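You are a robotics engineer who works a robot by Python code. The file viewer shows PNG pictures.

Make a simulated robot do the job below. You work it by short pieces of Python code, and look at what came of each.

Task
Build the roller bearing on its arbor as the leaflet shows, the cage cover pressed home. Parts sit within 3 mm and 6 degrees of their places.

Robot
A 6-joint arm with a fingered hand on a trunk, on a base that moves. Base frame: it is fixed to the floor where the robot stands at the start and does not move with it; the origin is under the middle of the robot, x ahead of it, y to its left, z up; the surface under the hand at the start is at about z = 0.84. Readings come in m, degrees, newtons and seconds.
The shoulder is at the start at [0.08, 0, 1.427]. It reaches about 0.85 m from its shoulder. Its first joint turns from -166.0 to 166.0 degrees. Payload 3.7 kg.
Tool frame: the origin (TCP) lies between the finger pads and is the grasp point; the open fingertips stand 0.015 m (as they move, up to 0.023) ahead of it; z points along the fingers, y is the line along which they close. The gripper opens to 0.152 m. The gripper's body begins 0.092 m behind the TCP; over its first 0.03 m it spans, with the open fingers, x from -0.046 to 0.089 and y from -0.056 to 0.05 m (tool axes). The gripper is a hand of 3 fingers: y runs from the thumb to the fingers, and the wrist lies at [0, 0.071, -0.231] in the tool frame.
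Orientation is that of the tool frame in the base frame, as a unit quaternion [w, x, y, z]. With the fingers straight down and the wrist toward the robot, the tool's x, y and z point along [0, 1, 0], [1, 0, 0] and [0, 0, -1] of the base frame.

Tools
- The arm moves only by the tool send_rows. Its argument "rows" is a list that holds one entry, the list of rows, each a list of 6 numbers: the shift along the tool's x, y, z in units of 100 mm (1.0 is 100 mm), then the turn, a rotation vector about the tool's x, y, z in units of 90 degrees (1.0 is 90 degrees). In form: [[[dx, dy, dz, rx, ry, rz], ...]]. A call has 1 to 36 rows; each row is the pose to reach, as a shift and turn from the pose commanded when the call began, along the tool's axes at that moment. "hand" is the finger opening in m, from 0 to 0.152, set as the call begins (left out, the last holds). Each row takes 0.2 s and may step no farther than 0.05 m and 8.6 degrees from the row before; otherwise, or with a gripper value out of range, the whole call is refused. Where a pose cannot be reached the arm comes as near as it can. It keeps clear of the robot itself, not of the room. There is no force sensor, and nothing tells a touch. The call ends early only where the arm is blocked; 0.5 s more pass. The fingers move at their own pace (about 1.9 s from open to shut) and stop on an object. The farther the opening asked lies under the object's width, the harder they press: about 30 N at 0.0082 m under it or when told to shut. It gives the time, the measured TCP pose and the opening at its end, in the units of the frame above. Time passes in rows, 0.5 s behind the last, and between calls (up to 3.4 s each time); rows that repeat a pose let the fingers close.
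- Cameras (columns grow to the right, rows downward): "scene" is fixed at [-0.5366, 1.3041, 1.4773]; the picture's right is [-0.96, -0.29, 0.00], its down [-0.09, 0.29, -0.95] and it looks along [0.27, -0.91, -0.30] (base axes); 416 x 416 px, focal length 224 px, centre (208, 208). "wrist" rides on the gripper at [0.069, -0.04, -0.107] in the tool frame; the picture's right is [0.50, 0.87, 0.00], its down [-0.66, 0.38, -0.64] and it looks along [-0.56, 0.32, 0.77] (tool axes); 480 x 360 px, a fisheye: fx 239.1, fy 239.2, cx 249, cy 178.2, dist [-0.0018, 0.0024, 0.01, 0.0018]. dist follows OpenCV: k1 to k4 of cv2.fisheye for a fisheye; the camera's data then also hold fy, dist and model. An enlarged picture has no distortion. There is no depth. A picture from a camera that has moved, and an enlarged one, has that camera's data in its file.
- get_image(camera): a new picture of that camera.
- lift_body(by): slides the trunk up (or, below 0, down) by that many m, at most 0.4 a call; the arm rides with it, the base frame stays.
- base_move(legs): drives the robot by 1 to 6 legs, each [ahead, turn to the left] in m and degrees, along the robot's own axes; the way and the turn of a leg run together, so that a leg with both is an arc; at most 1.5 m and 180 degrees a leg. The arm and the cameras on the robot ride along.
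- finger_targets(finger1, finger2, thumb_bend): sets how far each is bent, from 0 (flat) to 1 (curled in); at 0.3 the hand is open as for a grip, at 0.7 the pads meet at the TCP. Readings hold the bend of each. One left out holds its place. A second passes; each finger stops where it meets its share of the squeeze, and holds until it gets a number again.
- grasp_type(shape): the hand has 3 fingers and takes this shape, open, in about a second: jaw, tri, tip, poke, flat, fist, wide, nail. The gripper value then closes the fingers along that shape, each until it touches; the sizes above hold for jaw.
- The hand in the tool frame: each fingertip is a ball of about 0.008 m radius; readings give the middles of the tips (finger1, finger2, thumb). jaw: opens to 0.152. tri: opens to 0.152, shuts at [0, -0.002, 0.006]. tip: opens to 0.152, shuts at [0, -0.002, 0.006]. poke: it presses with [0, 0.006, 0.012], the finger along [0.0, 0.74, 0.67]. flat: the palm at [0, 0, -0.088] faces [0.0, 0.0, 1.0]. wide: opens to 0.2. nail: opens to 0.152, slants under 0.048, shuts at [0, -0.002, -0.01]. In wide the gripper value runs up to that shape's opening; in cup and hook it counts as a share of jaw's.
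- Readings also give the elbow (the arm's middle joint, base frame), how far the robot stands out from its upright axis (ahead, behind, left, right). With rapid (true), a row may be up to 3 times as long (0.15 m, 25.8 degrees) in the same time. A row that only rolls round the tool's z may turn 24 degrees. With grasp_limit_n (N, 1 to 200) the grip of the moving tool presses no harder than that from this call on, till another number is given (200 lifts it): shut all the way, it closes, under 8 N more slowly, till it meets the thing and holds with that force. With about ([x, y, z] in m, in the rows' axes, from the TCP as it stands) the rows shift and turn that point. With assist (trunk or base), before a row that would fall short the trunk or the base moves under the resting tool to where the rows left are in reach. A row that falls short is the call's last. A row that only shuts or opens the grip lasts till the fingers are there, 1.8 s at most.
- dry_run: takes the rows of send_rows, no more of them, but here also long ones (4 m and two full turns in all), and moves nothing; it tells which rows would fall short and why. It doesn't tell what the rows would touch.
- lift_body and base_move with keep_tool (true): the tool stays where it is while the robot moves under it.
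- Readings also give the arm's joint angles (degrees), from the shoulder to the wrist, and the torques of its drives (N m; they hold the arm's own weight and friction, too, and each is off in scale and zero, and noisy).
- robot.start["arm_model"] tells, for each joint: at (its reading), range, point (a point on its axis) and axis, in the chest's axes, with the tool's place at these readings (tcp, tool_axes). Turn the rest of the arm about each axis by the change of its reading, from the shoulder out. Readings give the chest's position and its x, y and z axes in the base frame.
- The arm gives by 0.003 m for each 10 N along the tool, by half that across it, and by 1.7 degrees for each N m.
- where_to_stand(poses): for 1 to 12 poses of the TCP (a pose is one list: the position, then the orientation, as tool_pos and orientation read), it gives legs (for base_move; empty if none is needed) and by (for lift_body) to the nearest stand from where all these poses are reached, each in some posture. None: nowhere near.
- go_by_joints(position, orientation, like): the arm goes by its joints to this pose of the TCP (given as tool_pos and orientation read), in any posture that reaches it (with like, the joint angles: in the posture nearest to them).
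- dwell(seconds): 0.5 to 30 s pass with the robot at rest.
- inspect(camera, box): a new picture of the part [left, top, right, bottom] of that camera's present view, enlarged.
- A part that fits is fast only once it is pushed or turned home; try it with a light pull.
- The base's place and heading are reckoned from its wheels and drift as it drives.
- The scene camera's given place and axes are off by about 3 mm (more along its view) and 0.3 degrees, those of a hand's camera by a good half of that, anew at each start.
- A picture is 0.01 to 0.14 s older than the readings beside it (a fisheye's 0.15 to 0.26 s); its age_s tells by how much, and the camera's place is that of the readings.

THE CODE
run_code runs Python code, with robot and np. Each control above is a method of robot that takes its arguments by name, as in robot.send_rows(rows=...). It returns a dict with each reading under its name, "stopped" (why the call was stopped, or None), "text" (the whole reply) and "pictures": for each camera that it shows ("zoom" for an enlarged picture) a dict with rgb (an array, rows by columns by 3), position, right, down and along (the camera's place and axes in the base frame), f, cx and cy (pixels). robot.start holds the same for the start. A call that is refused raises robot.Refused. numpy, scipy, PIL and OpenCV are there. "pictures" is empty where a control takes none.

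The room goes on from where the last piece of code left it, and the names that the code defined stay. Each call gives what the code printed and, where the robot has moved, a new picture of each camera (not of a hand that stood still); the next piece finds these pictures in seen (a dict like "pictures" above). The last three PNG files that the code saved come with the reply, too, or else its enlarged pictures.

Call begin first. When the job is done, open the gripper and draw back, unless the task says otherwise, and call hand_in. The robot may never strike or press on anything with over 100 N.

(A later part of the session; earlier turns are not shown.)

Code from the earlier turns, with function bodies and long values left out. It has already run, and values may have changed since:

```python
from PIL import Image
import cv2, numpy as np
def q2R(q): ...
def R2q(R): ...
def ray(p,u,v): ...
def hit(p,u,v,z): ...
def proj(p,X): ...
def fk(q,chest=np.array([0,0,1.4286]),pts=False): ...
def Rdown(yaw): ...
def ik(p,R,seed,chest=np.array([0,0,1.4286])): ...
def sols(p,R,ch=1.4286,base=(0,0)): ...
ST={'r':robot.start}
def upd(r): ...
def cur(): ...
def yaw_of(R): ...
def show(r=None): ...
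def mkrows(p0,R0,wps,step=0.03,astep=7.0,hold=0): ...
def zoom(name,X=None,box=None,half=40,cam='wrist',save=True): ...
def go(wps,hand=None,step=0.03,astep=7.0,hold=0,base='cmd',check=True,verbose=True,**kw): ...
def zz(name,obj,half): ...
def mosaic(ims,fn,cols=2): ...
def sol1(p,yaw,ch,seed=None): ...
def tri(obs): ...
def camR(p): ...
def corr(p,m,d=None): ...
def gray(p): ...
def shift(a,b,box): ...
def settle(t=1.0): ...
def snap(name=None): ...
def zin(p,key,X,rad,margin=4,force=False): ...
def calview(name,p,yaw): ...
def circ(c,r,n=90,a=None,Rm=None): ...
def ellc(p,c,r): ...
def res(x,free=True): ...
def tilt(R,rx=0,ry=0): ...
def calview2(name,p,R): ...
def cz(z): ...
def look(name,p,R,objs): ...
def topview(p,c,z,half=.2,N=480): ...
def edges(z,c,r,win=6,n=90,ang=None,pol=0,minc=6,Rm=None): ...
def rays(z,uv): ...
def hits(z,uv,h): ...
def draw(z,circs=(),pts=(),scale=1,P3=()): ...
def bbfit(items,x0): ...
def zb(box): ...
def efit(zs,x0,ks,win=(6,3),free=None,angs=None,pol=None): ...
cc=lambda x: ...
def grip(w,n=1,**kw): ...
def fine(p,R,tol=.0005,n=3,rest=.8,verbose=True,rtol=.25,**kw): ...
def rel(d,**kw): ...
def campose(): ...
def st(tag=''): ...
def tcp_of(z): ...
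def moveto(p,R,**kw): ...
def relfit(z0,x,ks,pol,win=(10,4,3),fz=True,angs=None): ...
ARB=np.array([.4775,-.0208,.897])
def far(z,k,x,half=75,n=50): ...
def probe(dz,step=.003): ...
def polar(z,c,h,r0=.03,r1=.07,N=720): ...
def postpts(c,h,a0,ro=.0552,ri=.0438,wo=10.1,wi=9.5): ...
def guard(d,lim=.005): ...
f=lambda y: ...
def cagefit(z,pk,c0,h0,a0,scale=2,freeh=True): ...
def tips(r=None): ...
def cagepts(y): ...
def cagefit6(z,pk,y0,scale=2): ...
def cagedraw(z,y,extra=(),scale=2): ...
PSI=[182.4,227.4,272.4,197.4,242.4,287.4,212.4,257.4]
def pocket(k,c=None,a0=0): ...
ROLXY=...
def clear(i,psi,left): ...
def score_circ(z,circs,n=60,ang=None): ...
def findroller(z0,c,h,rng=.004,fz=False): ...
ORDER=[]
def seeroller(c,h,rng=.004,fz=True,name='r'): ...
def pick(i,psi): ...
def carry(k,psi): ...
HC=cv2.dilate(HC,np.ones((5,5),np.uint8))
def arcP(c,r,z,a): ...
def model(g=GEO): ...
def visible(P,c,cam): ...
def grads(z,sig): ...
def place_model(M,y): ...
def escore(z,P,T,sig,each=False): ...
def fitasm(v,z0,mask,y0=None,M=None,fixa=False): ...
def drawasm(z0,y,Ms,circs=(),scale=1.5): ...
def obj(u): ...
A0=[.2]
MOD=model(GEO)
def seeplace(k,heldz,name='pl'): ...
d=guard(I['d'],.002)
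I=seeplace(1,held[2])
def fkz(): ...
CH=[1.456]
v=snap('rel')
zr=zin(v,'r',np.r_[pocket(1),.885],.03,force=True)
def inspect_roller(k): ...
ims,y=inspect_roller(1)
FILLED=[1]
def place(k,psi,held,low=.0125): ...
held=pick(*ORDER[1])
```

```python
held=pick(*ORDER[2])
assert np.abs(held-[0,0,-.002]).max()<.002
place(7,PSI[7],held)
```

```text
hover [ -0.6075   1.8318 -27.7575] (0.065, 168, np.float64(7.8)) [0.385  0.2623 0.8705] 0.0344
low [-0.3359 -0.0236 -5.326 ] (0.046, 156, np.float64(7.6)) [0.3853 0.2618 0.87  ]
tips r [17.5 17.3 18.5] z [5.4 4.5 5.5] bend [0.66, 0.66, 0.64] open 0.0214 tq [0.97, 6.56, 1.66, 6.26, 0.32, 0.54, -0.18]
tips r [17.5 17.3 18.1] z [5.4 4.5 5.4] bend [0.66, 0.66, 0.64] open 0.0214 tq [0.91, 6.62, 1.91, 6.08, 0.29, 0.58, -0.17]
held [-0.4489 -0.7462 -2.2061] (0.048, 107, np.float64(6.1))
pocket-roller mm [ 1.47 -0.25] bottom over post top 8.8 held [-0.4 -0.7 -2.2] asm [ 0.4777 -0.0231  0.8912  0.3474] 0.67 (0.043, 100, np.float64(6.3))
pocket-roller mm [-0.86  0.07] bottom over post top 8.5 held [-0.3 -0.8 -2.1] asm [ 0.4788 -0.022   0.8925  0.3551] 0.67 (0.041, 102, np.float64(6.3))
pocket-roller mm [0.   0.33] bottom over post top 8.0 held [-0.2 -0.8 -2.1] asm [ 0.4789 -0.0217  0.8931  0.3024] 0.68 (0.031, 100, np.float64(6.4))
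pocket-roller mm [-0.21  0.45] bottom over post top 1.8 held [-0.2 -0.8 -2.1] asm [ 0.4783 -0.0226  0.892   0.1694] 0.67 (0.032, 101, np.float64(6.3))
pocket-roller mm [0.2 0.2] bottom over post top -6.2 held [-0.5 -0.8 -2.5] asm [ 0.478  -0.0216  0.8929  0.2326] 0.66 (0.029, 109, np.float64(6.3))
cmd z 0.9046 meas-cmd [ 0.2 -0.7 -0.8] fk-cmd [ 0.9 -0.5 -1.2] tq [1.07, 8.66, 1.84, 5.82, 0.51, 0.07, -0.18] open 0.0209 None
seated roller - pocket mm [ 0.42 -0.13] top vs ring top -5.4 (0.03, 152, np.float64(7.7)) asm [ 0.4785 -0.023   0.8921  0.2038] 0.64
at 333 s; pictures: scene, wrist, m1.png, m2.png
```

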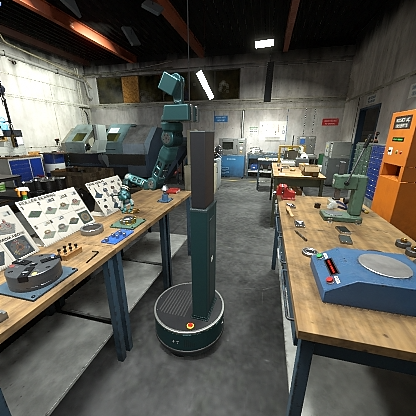

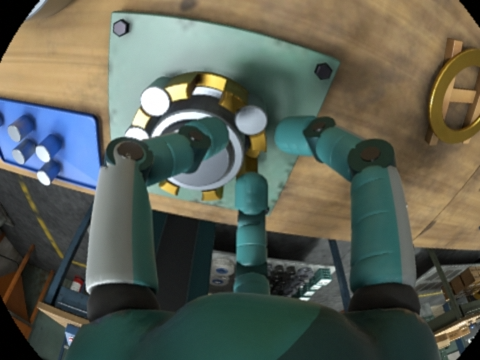

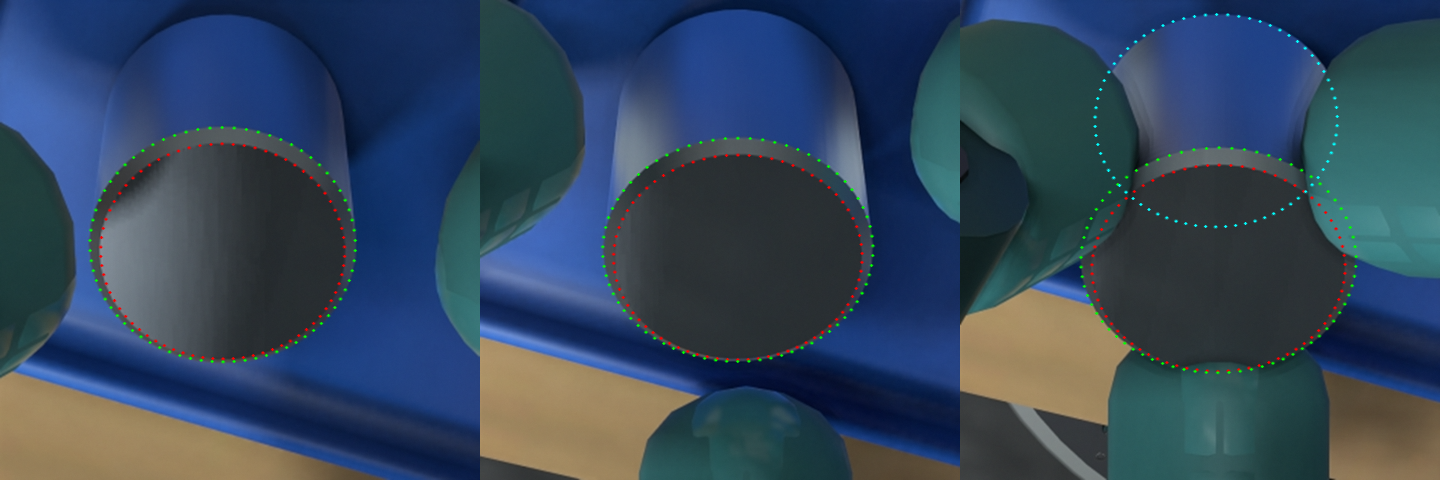

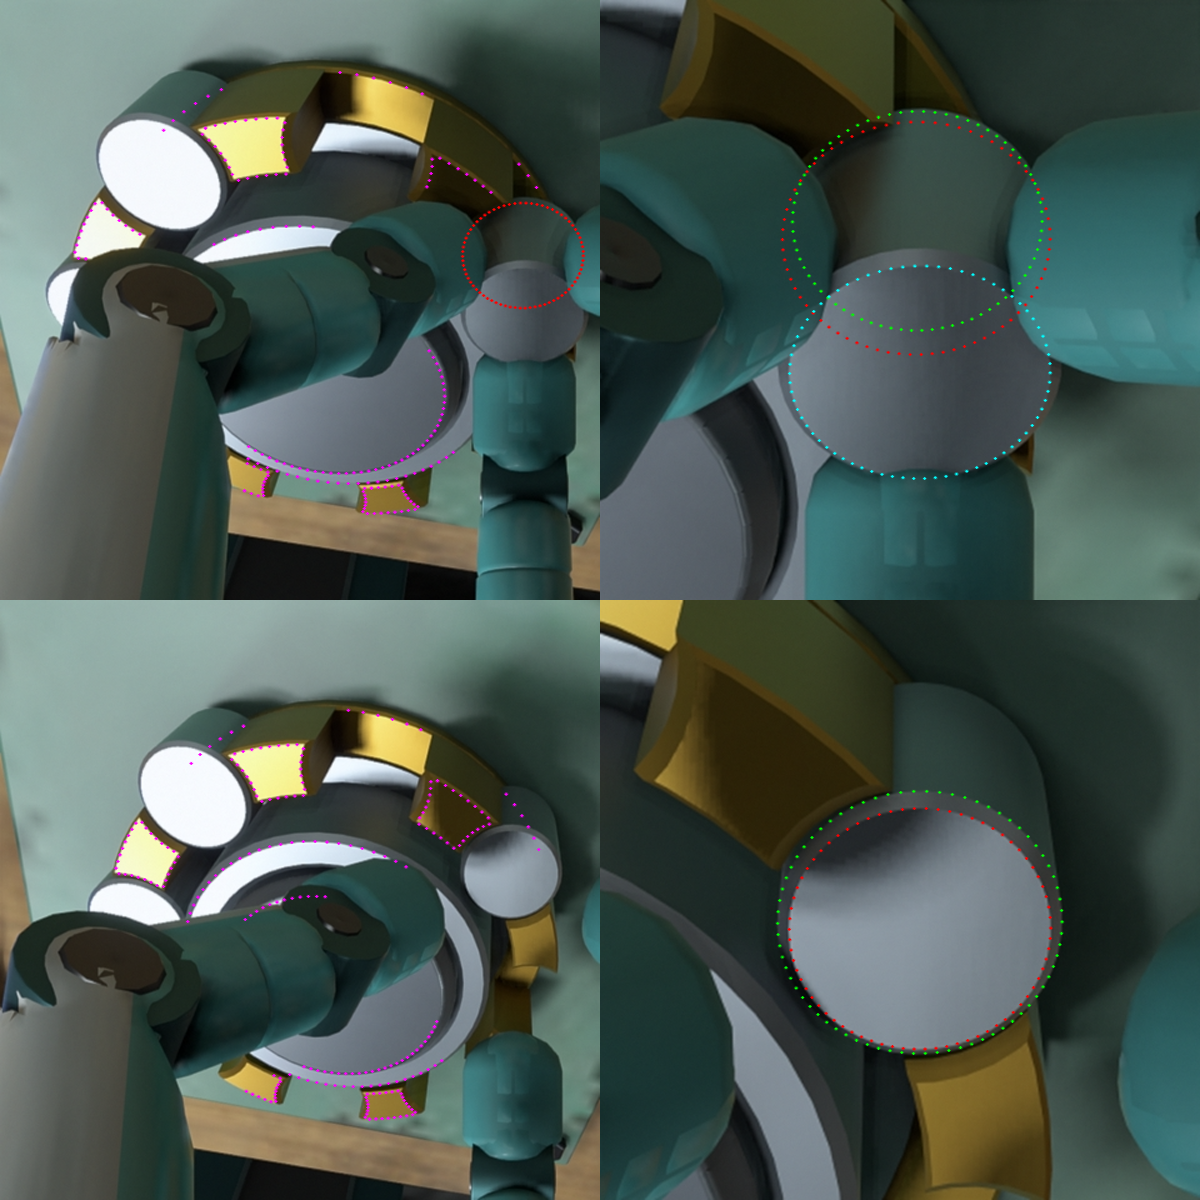

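```python
held=pick(*ORDER[3])
assert np.abs(held-[0,0,-.002]).max()<.002
place(6,PSI[6],held)
```

```text
hover [ -2.3266   2.4078 -28.383 ] (0.065, 155, np.float64(7.9)) [0.4278 0.2711 0.8705] 0.0344
low [ 1.4752  0.2078 -4.9089] (0.02, 168, np.float64(7.9)) [0.4283 0.271  0.8701]
tips r [18.6 17.2 16.7] z [4.7 6.1 4.1] bend [0.65, 0.65, 0.64] open 0.0224 tq [1.02, 7.22, 1.82, 6.19, 0.15, 0.71, -0.16]
tips r [17.3 18.2 16.7] z [5.8 4.6 4.1] bend [0.65, 0.65, 0.65] open 0.0214 tq [1.02, 7.04, 2.09, 6.53, 0.19, 0.68, -0.15]
held [-0.6978 -1.3315 -1.4716] (0.051, 142, np.float64(7.1))
pocket-roller mm [ 0.93 -0.18] bottom over post top 9.8 held [-1.5 -0.7 -1.7] asm [ 0.4782 -0.0211  0.8919  0.1305] 0.76 (0.05, 119, np.float64(6.6))
pocket-roller mm [-0.32  0.29] bottom over post top 8.9 held [-1.7 -0.6 -2.1] asm [ 0.4764 -0.0203  0.8927  0.2831] 0.77 (0.06, 115, np.float64(6.5))
pocket-roller mm [-0.61  1.26] bottom over post top 2.2 held [-1.7 -0.6 -2. ] asm [ 0.477  -0.0211  0.8909  0.2346] 0.76 (0.053, 120, np.float64(6.6))
pocket-roller mm [0.47 0.6 ] bottom over post top 1.8 held [-1.6 -0.6 -1.9] asm [ 0.478  -0.0229  0.8916  0.1816] 0.76 (0.059, 116, np.float64(6.5))
pocket-roller mm [0.45 0.63] bottom over post top 1.8 held [-1.6 -0.6 -1.9] asm [ 0.4779 -0.0228  0.8916  0.1712] 0.76 (0.055, 114, np.float64(6.6))
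pocket-roller mm [ 0.11 -0.52] bottom over post top -6.0 held [-1.6 -0.7 -1.9] asm [ 0.4768 -0.0212  0.8913  0.2126] 0.76 (0.058, 127, np.float64(6.7))
cmd z 0.9048 meas-cmd [-0.2 -1.2 -1.4] fk-cmd [ 0.4 -0.8 -0.6] tq [-0.04, 6.11, 1.98, 5.82, 0.89, 0.38, -0.05] open 0.0221 None
seated roller - pocket mm [ 0.12 -0.26] top vs ring top -5.4 (0.02, 134, np.float64(7.7)) asm [ 0.4773 -0.0215  0.8925  0.1726] 0.75
at 365 s; pictures: scene, wrist, m1.png, m2.png
```

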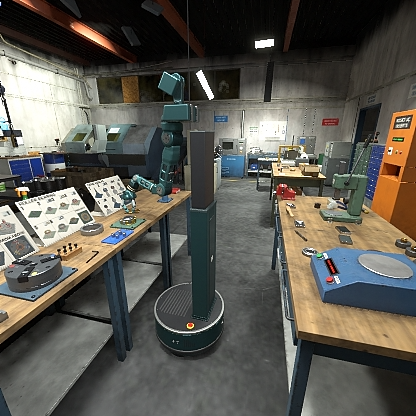

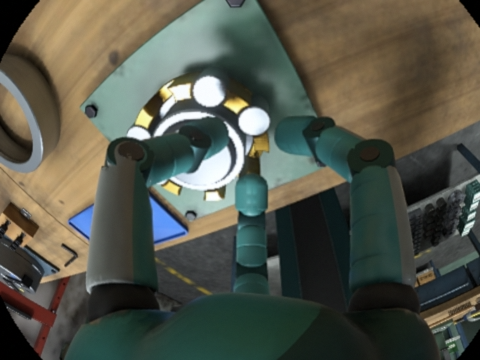

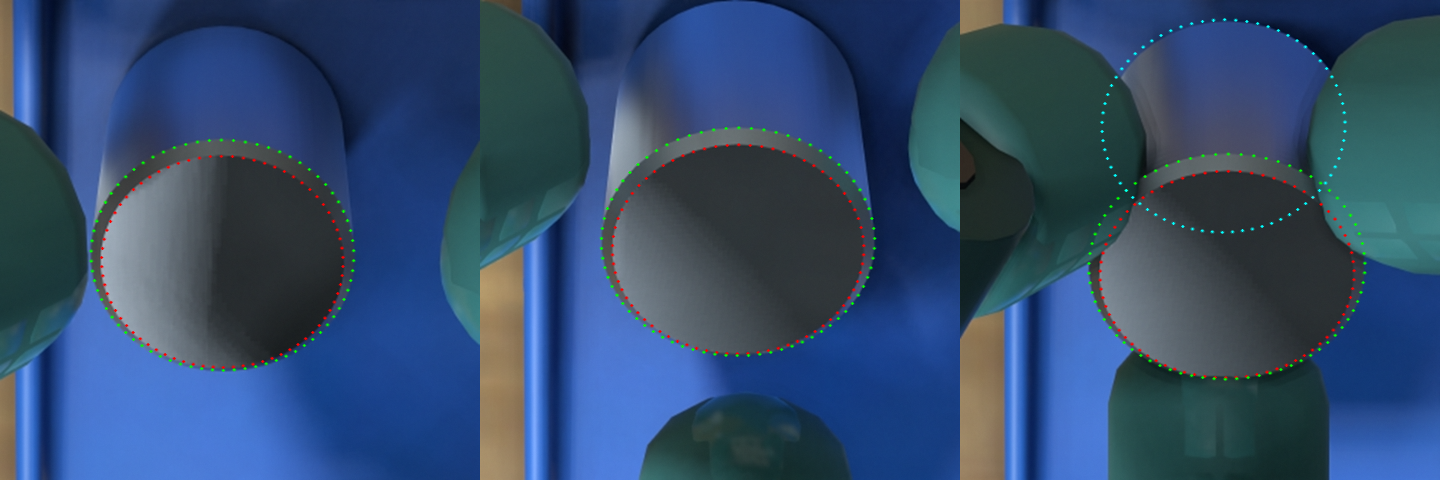

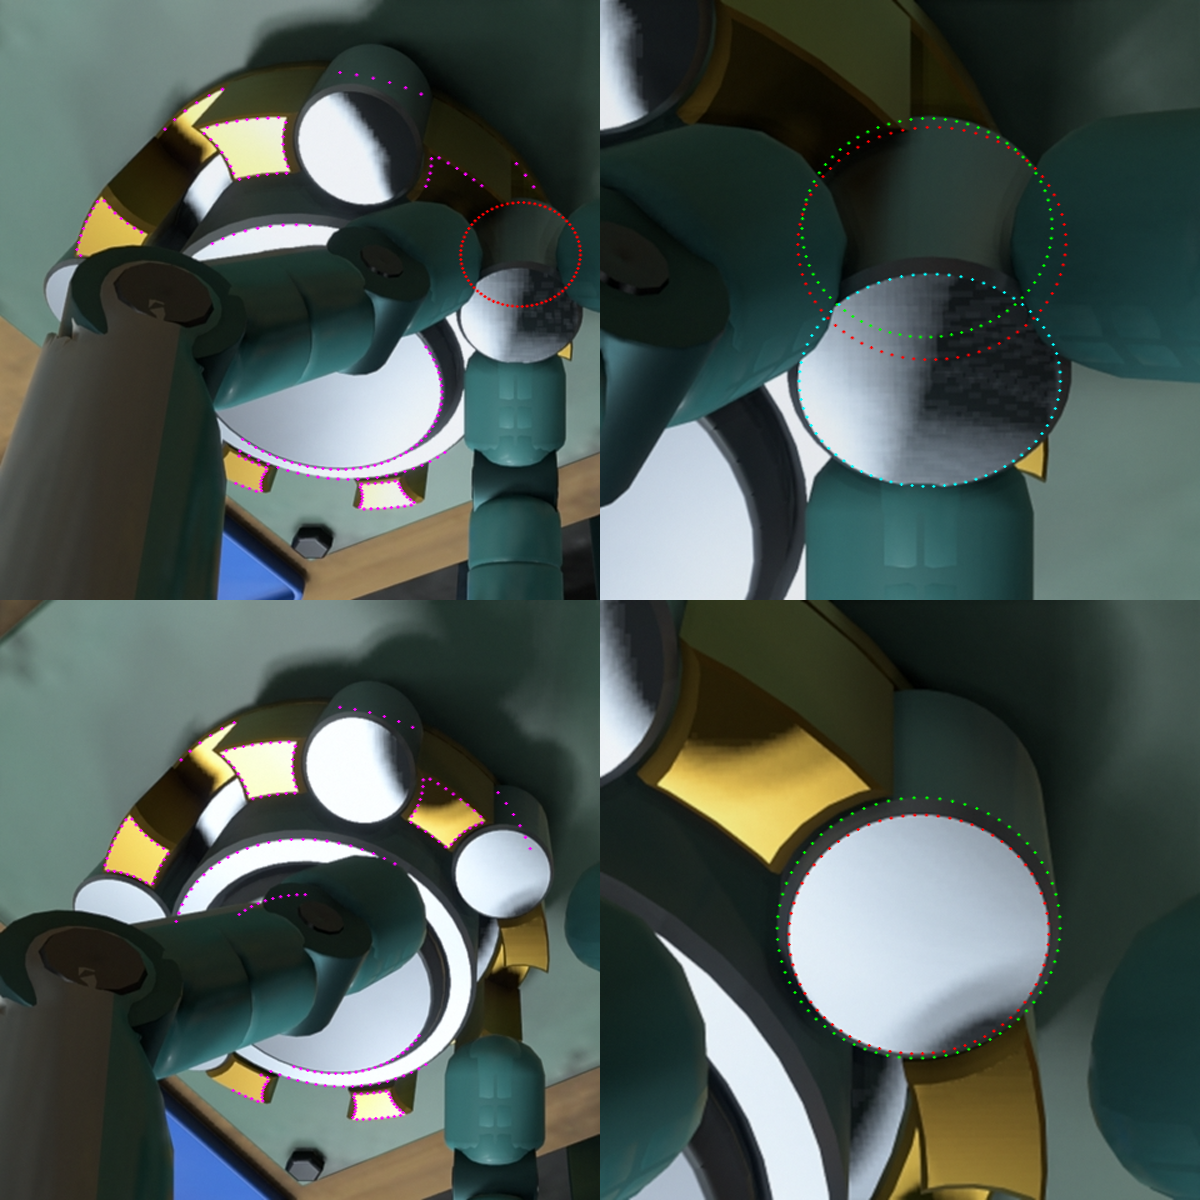

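```python
ROLXY[[2,3],1]+=.0015;ROLXY[[4,5],1]+=.001
held=pick(*ORDER[4])
assert np.abs(held-[0,0,-.002]).max()<.002
place(4,PSI[4],held)
```

```text
hover [  1.1946   0.9633 -26.4715] (0.09, 164, np.float64(7.9)) [0.4329 0.2046 0.8705] 0.0337
low [-1.1552 -1.265  -5.3918] (0.021, 156, np.float64(7.6)) [0.4329 0.2059 0.8691]
tips r [17.9 18.5 17.8] z [4.6 6.3 6.4] bend [0.65, 0.66, 0.64] open 0.0213 tq [0.76, 7.23, 1.85, 6.09, 0.47, 0.29, -0.21]
tips r [17.9 18.5 17.5] z [4.6 6.3 5.1] bend [0.66, 0.66, 0.64] open 0.0218 tq [0.96, 7.34, 1.83, 5.79, 0.44, 0.27, -0.17]
held [-0.0765 -1.0869 -1.6106] (0.038, 128, np.float64(6.9))
pocket-roller mm [0.69 0.48] bottom over post top 8.8 held [-0.5 -0.8 -1.7] asm [ 0.4761 -0.0212  0.8921  0.162 ] 0.65 (0.036, 135, np.float64(7.2))
pocket-roller mm [-0.42  0.08] bottom over post top 8.5 held [-0.5 -0.8 -1.6] asm [ 0.4773 -0.0222  0.8915  0.2921] 0.66 (0.036, 138, np.float64(7.2))
pocket-roller mm [-0.76 -0.01] bottom over post top 2.2 held [-0.5 -0.8 -1.5] asm [ 0.4774 -0.0221  0.8916  0.2704] 0.66 (0.032, 136, np.float64(7.1))
pocket-roller mm [-0.92  0.01] bottom over post top 2.3 held [-0.4 -0.9 -1.5] asm [ 0.4773 -0.0221  0.8917  0.2868] 0.66 (0.03, 136, np.float64(7.2))
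pocket-roller mm [ 0.37 -0.7 ] bottom over post top 2.4 held [-0.5 -0.8 -1.6] asm [ 0.4771 -0.0209  0.8923  0.2338] 0.66 (0.036, 133, np.float64(7.1))
pocket-roller mm [-0.01  0.06] bottom over post top -5.5 held [-0.4 -0.8 -1.4] asm [ 0.477  -0.0216  0.8918  0.3656] 0.66 (0.036, 131, np.float64(7.1))
cmd z 0.9049 meas-cmd [ 1.4 -1.1 -1.8] fk-cmd [ 0.4 -0.3 -1.3] tq [1.67, 5.44, 1.78, 5.75, 0.24, 0.57, -0.21] open 0.0215 None
seated roller - pocket mm [-1.48  0.01] top vs ring top -5.9 (0.019, 158, np.float64(8.0)) asm [ 0.4769 -0.0217  0.8926  0.4913] 0.66
at 396 s; pictures: scene, wrist, m1.png, m2.png
```

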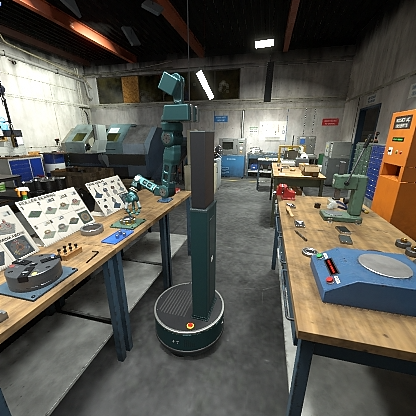

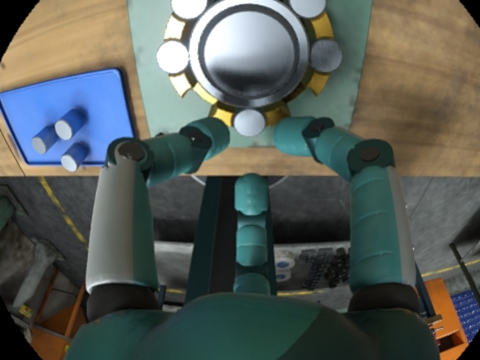

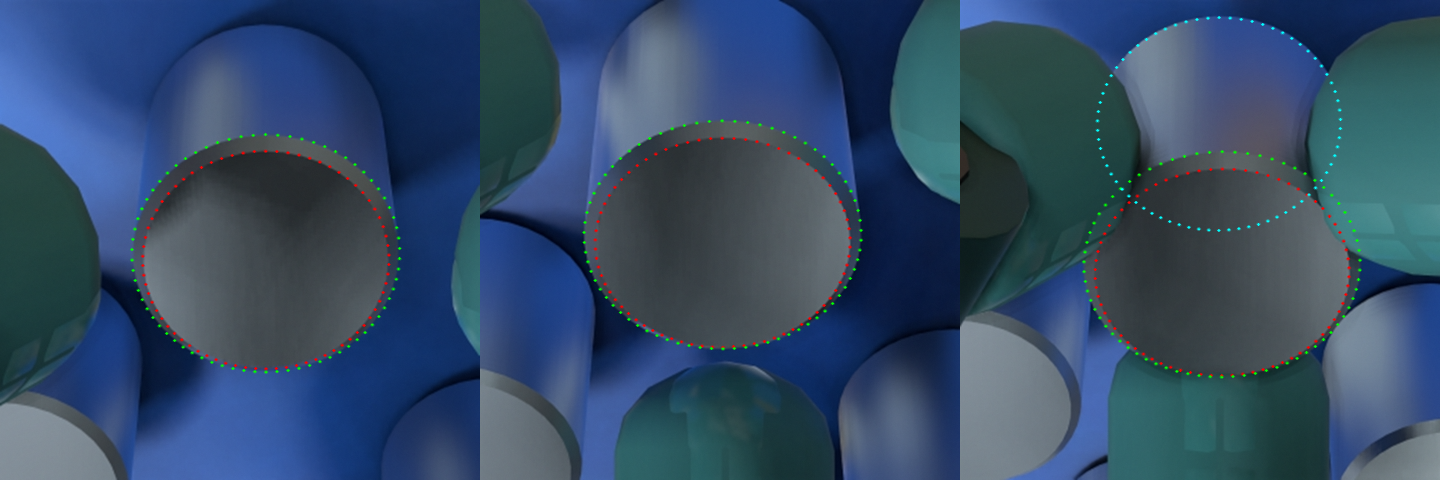

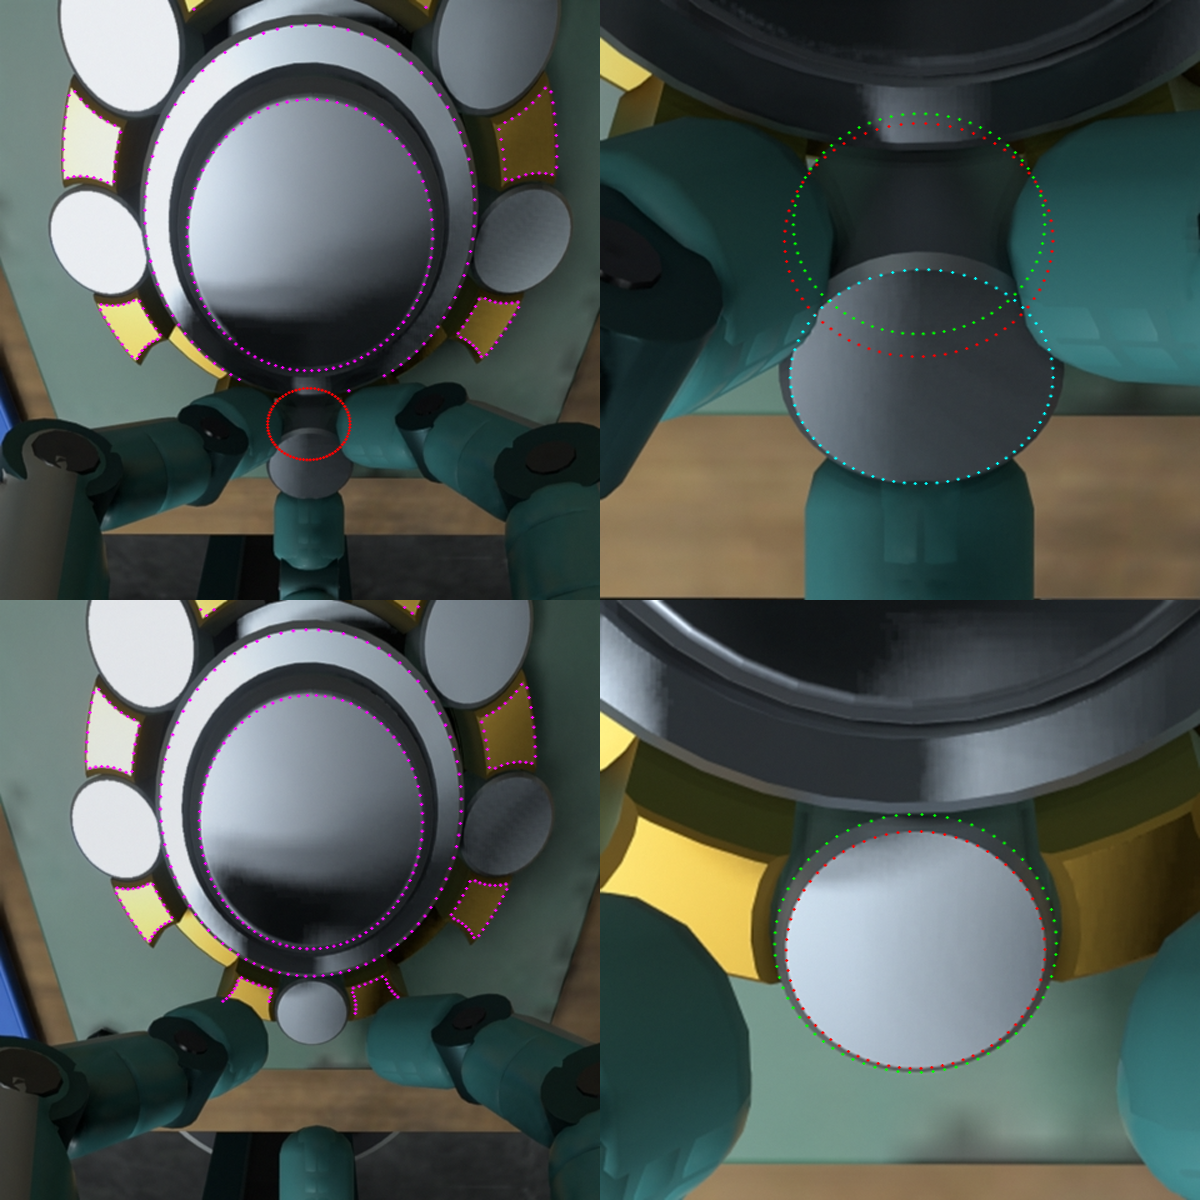

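```python
held=pick(*ORDER[5])
assert np.abs(held-[0,0,-.002]).max()<.002
place(3,PSI[3],held)
```

```text
hover [  0.5036  -0.1985 -26.0174] (0.048, 165, np.float64(7.9)) [0.3965 0.2101 0.8705] 0.0347
low [-0.9031 -0.8301 -6.325 ] (0.023, 154, np.float64(7.7)) [0.3963 0.211  0.8699]
tips r [18.  17.3 16.9] z [5.3 6.4 5.6] bend [0.65, 0.65, 0.64] open 0.0221 tq [0.86, 5.73, 1.84, 6.23, 0.36, 0.49, -0.13]
tips r [17.4 17.3 16.9] z [4.7 6.4 5.6] bend [0.66, 0.65, 0.65] open 0.0216 tq [0.88, 5.97, 1.8, 6.27, 0.39, 0.46, -0.17]
held [-0.6245 -1.5932 -0.8168] (0.047, 136, np.float64(6.8))
pocket-roller mm [1.31 2.1 ] bottom over post top 11.9 held [-1.8 -0.1 -1. ] asm [ 0.4767 -0.0199  0.8912  0.6444] 0.54 (0.046, 137, np.float64(7.0))
pocket-roller mm [-1.02 -0.11] bottom over post top 10.5 held [-1.8 -0.1 -1.1] asm [ 0.4769 -0.0207  0.8918  0.5537] 0.52 (0.053, 138, np.float64(6.9))
pocket-roller mm [ 0.52 -0.93] bottom over post top 10.1 held [-2.   0.1 -1.2] asm [ 0.4772 -0.0195  0.8915  0.5898] 0.52 (0.058, 138, np.float64(7.0))
pocket-roller mm [-0.41 -0.5 ] bottom over post top 8.4 held [-2.   0.1 -1.1] asm [ 0.476  -0.0199  0.8921  0.5833] 0.52 (0.05, 139, np.float64(7.0))
pocket-roller mm [-0.38  1.04] bottom over post top 9.5 held [-1.9  0.1 -1.1] asm [ 0.4759 -0.0193  0.8913  0.4151] 0.52 (0.049, 140, np.float64(7.0))
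Traceback (most recent call last):
  File "code70", line 4, in <module>
    place(3,PSI[3],held)
    ~~~~~^^^^^^^^^^^^^^^
  File "code66", line 11, in place
    assert np.linalg.norm(d)<.0009
           ^^^^^^^^^^^^^^^^^^^^^^^
AssertionError
at 418 s; pictures: scene, wrist, m1.png
```

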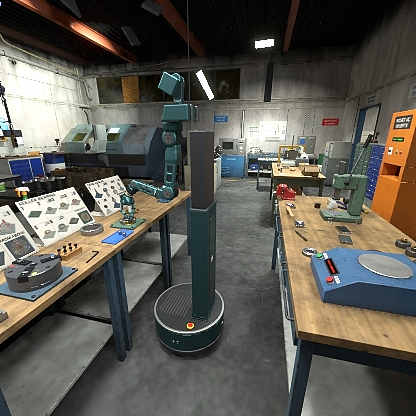

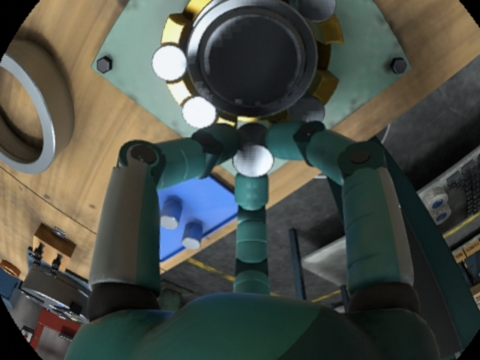

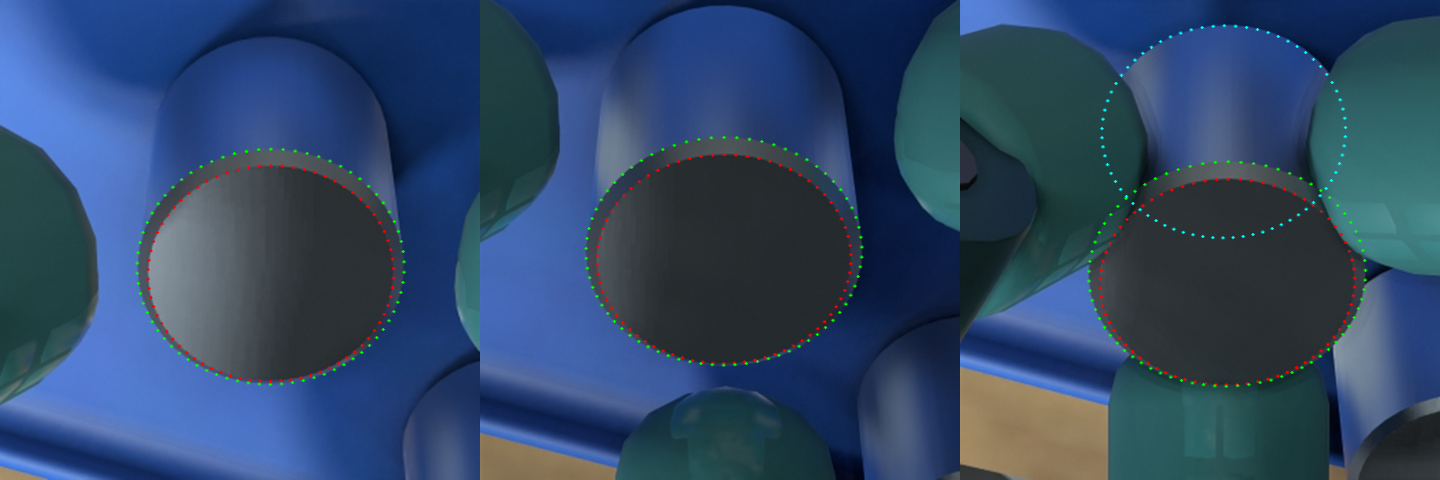

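```python
def insert(k,held,low=.0125):
    for it in range(6):
        I=seeplace(k,held[2]);assert I['sc']>.42 and I['q'][2]>5
        d=guard(I['d'],.005)
        if np.linalg.norm(d)<.0007:break
        g=.8 if np.linalg.norm(d)>.0015 else .55
        rel([d[0]*g,d[1]*g,-.001 if I['gap']>.008 else 0],verbose=False,check=False);settle(.7)
    ims=I['ims'];mosaic(ims,'m2.png',2)
    assert np.linalg.norm(d)<.0011
    rel([d[0]*.5,d[1]*.5,-(I['gap']-.0018)],step=.003,verbose=False,check=False);settle(.7)
    for it in range(4):
        I=seeplace(k,held[2]);d=guard(I['d'],.003)
        if np.linalg.norm(d)<.0007:break
        rel([d[0]*.55,d[1]*.55,0],verbose=False,check=False);settle(.7)
    assert abs(I['held'][2]-held[2])<.0015
    rel([d[0]*.3,d[1]*.3,-(I['tcp_over_ring']-low-.003)],step=.003,verbose=False,check=False);settle(.6)
    I=seeplace(k,held[2]);ims+=I['ims']
    mosaic(ims,'m2.png',2)
    assert abs(I['held'][2]-held[2])<.0015 and I['gap']<-.001,'not in'
    d=guard(I['d'],.002)
    rel([d[0]*.4,d[1]*.4,0],verbose=False,check=False)
    probe(-min(.004,max(I['tcp_over_ring']-low,0.0005)))
    grip(.031,n=2);settle(.6)
    rel([0,0,.03],step=.008,verbose=False);settle(.8)
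    i2,y=inspect_roller(k);A0[0]=y[3];FILLED.append(k)
    mosaic(ims[2:]+i2,'m2.png',2)
insert(3,held)
```

```text
pocket-roller mm [-0.15  0.1 ] bottom over post top 9.1 held [-1.9 -0.  -1.1] asm [ 0.4765 -0.02    0.8907  0.6133] 0.53 (0.048, 133, np.float64(7.0))
pocket-roller mm [ 0.02 -0.9 ] bottom over post top 1.6 held [-2.   0.  -1.2] asm [ 0.4764 -0.0207  0.8911  0.5569] 0.53 (0.049, 143, np.float64(7.2))
pocket-roller mm [0.53 0.39] bottom over post top 1.4 held [-2.   0.  -1.1] asm [ 0.4757 -0.0189  0.8912  0.4313] 0.53 (0.045, 144, np.float64(7.1))
pocket-roller mm [0.3  0.28] bottom over post top -5.4 held [-2.   0.1 -1.3] asm [ 0.4771 -0.019   0.8908  0.4321] 0.55 (0.055, 143, np.float64(7.2))
cmd z 0.9038 meas-cmd [ 1.1 -1.5 -0.5] fk-cmd [ 0.5 -0.7 -1.2] tq [1.16, 4.88, 2.06, 6.35, 0.09, 0.83, -0.17] open 0.0212 None
seated roller - pocket mm [0.37 0.06] top vs ring top -5.4 (0.024, 148, np.float64(7.7)) asm [ 0.4767 -0.0188  0.8923  0.5964] 0.57
at 429 s; pictures: scene, wrist, m2.png
```

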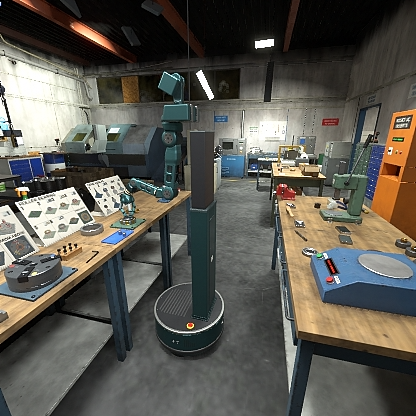

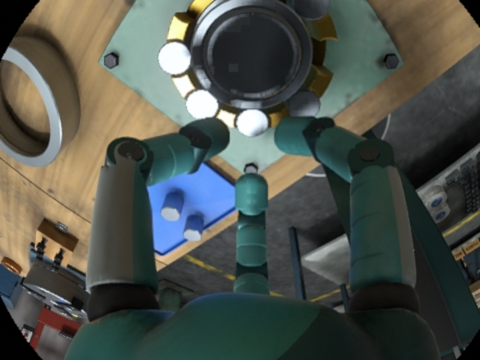

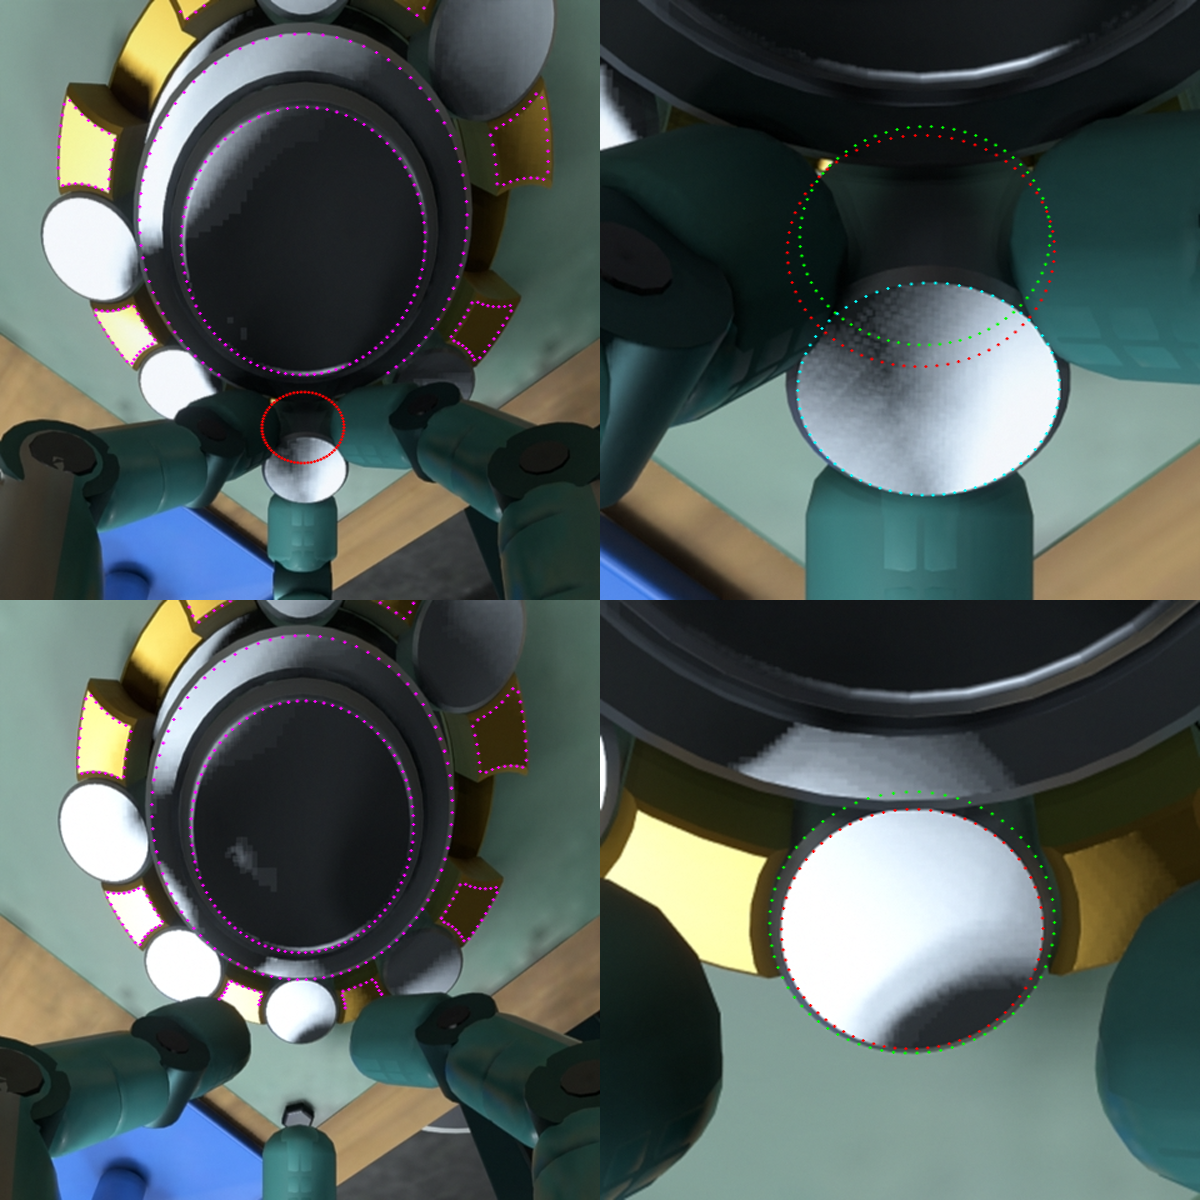

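```python
for y in(184,186,188,190,192): print(0,y,[sol1([*pocket(0),h],y,1.456) for h in(.903,.945)])
for y in(290,295,302): print(0,y,[sol1([*pocket(0),h],y,1.456,[10,30,0,60,40,-100,60]) for h in(.903,.945)])
for y in(268,272,276,280,284): print(5,y,[sol1([*pocket(5),h],y,1.456) for h in(.903,.945)])
for y in(167,172,176,180): print(5,y,[sol1([*pocket(5),h],y,1.456) for h in(.903,.945)])
```

```text
0 184 [[4, 13, 84, 6, -58, 171], [4, 14, 93, 5, -67, 172]]
0 186 [[4, 14, 84, 8, -59, 168], [4, 14, 93, 7, -67, 170]]
0 188 [[4, 14, 84, 9, -59, 166], [4, 14, 93, 9, -68, 167]]
0 190 [[5, 14, 84, 11, -59, 163], [5, 14, 92, 10, -68, 165]]
0 192 [[5, 14, 84, 13, -60, 160], [5, 14, 92, 12, -68, 162]]
0 290 [[10, 35, 50, 35, -104, 62], [10, 33, 62, 37, -113, 69]]
0 295 [[10, 36, 47, 33, -106, 58], [10, 34, 60, 35, -115, 64]]
0 302 [[9, 38, 43, 30, -107, 51], None]
5 268 [[20, 15, 83, 40, -107, 81], [20, 15, 91, 42, -114, 87]]
5 272 [[19, 15, 82, 39, -109, 78], None]
5 276 [[19, 16, 81, 39, -111, 75], None]
5 280 [[19, 17, 79, 38, -113, 71], None]
5 284 [[18, 18, 78, 37, -115, 68], None]
5 167 [None, None]
5 172 [None, None]
5 176 [None, None]
5 180 [[11, 0, 102, 8, -62, 168], [11, 1, 110, 8, -71, 169]]
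at 429 s; pictures: none, as the robot has not moved
```

```python
held=pick(*ORDER[6])
assert np.abs(held-[0,0,-.002]).max()<.002
carry(0,186.5);insert(0,held,low=.013)
```

```text
hover [  0.0098  -0.2775 -26.1564] (0.067, 152, np.float64(7.6)) [0.3735 0.1732 0.8705] 0.0356
low [-2.5179  0.2379 -5.878 ] (0.023, 155, np.float64(7.4)) [0.3717 0.1738 0.8687]
tips r [17.5 17.2 18.4] z [4.9 5.2 4.5] bend [0.65, 0.66, 0.64] open 0.0223 tq [1.06, 3.94, 2.07, 6.34, 0.27, 0.66, -0.13]
tips r [17.5 17.  18.4] z [4.9 5.3 4.5] bend [0.66, 0.66, 0.64] open 0.0223 tq [1.15, 4.04, 1.91, 6.31, 0.2, 0.71, -0.17]
held [-0.2518 -0.7789 -1.3788] (0.027, 133, np.float64(7.0))
pocket-roller mm [0.34 2.41] bottom over post top 9.9 held [-0.5 -0.4 -1.2] asm [ 0.4777 -0.0194  0.8922  0.6097] 0.65 (0.047, 111, np.float64(6.4))
pocket-roller mm [ 0.23 -0.08] bottom over post top 9.0 held [-0.7 -0.3 -1.4] asm [ 0.4778 -0.0206  0.8919  0.5808] 0.66 (0.043, 116, np.float64(6.5))
pocket-roller mm [-0.23 -0.01] bottom over post top 2.7 held [-0.7 -0.3 -1.4] asm [ 0.4774 -0.0204  0.8919  0.5044] 0.66 (0.044, 113, np.float64(6.5))
pocket-roller mm [-0.03  0.27] bottom over post top -5.6 held [-0.6 -0.2 -1.6] asm [ 0.476  -0.0196  0.8925  0.5221] 0.65 (0.049, 121, np.float64(6.5))
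cmd z 0.9048 meas-cmd [-0.3 -0.7 -0.6] fk-cmd [ 0.4 -0.5 -1. ] tq [1.46, 5.78, 1.89, 5.52, -0.29, 0.12, -0.21] open 0.0221 None
seated roller - pocket mm [ 0.37 -0.2 ] top vs ring top -4.7 (0.021, 123, np.float64(6.9)) asm [ 0.4783 -0.0212  0.8916  0.5686] 0.65
at 455 s; pictures: scene, wrist, m1.png, m2.png
```

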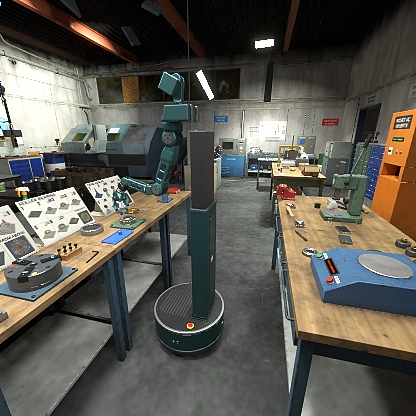

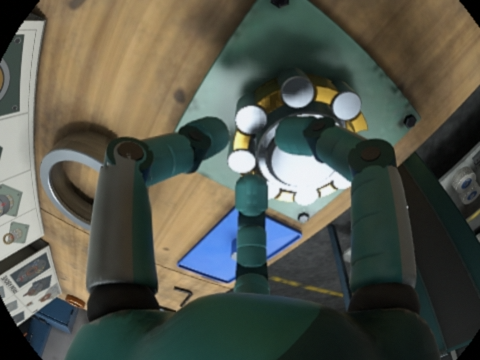

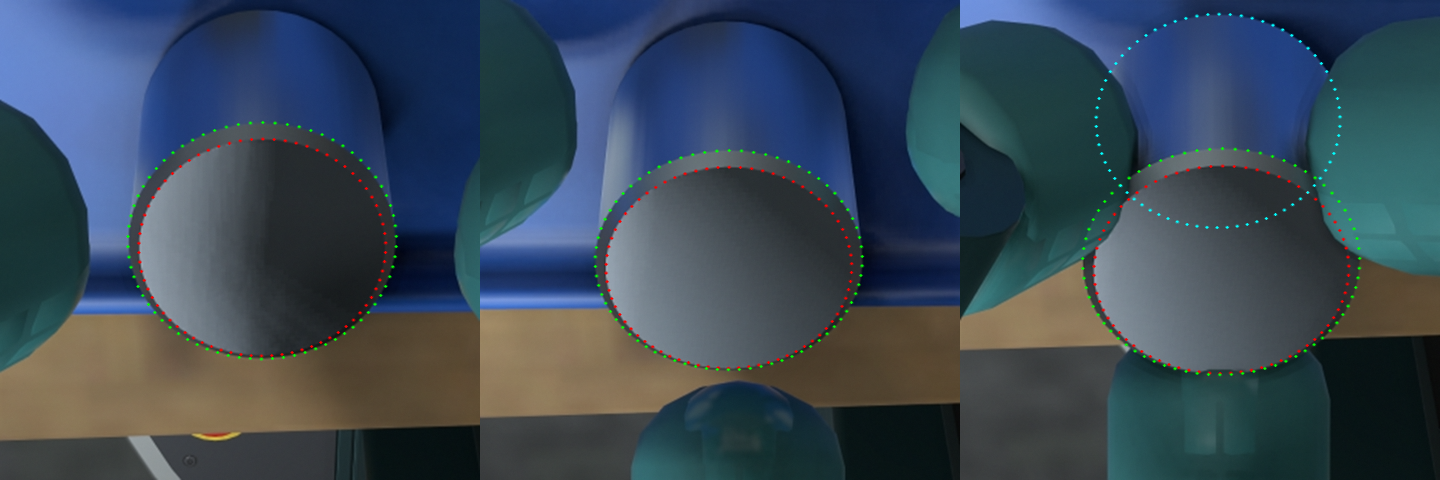

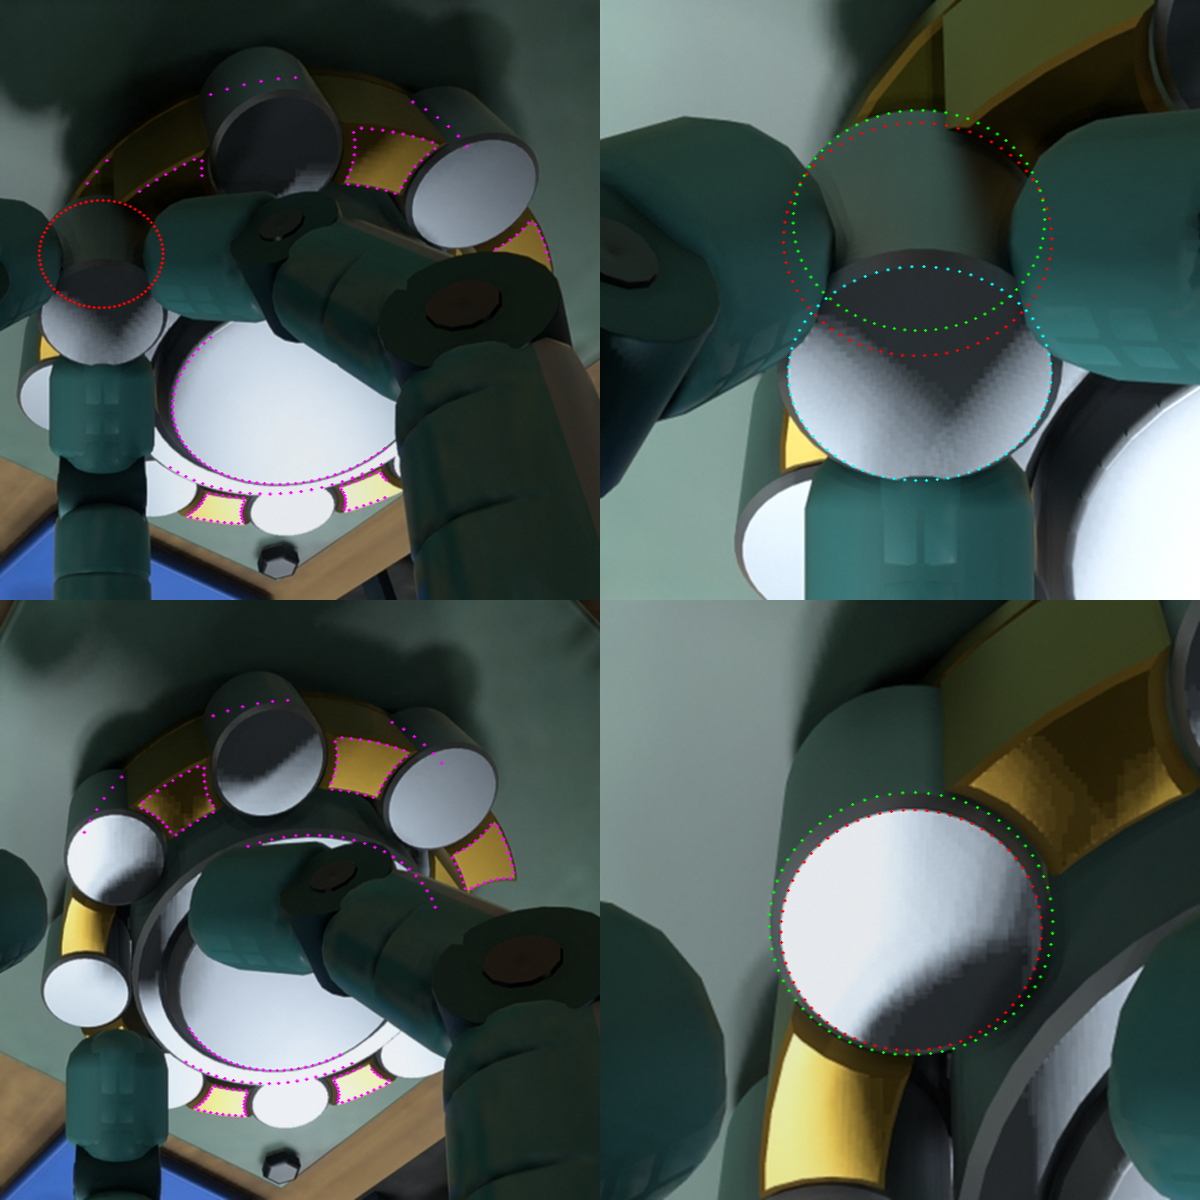

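```python
held=pick(*ORDER[7])
assert np.abs(held-[0,0,-.002]).max()<.002
carry(5,179.5);insert(5,held,low=.0138)
```

```text
hover [  0.4289  -1.2911 -26.1332] (0.073, 160, np.float64(7.9)) [0.4144 0.1611 0.8705] 0.0349
low [-0.4275  0.2809 -5.1845] (0.025, 158, np.float64(7.6)) [0.4148 0.1604 0.8695]
tips r [18.2 18.1 17.2] z [5.8 5.  4.8] bend [0.66, 0.66, 0.65] open 0.0219 tq [0.87, 5.22, 1.74, 6.69, 0.28, 0.53, -0.14]
tips r [18.2 18.1 17.2] z [5.8 5.  4.8] bend [0.66, 0.66, 0.65] open 0.0219 tq [1.32, 5.53, 1.67, 6.34, 0.33, 0.54, -0.14]
held [-0.9502 -1.386  -2.2613] (0.027, 116, np.float64(6.6))
pocket-roller mm [0.07 0.47] bottom over post top 8.9 held [-1.6  0.2 -2.2] asm [ 0.4764 -0.0205  0.8911  0.3981] 0.67 (0.027, 95, np.float64(6.0))
pocket-roller mm [ 0.76 -0.09] bottom over post top 2.7 held [-1.6  0.2 -2.2] asm [ 0.4774 -0.0213  0.8915  0.4384] 0.65 (0.027, 93, np.float64(6.0))
pocket-roller mm [-0.16 -0.42] bottom over post top 3.4 held [-1.6  0.2 -2.2] asm [ 0.4759 -0.0211  0.892   0.5445] 0.66 (0.026, 94, np.float64(5.9))
pocket-roller mm [0.36 0.33] bottom over post top -5.7 held [-1.6  0.2 -2.2] asm [ 0.4761 -0.0193  0.8919  0.5275] 0.68 (0.03, 96, np.float64(6.1))
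cmd z 0.9054 meas-cmd [-1.  -1.3  2.3] fk-cmd [ 0.8 -0.9  0.9] tq [1.11, 3.88, 1.85, 5.19, -0.11, 0.59, -0.18] open 0.0217 None
seated roller - pocket mm [-0.05 -0.67] top vs ring top -5.2 (0.019, 134, np.float64(7.6)) asm [ 0.4765 -0.0202  0.8914  0.5221] 0.75
at 480 s; pictures: scene, wrist, m1.png, m2.png
```

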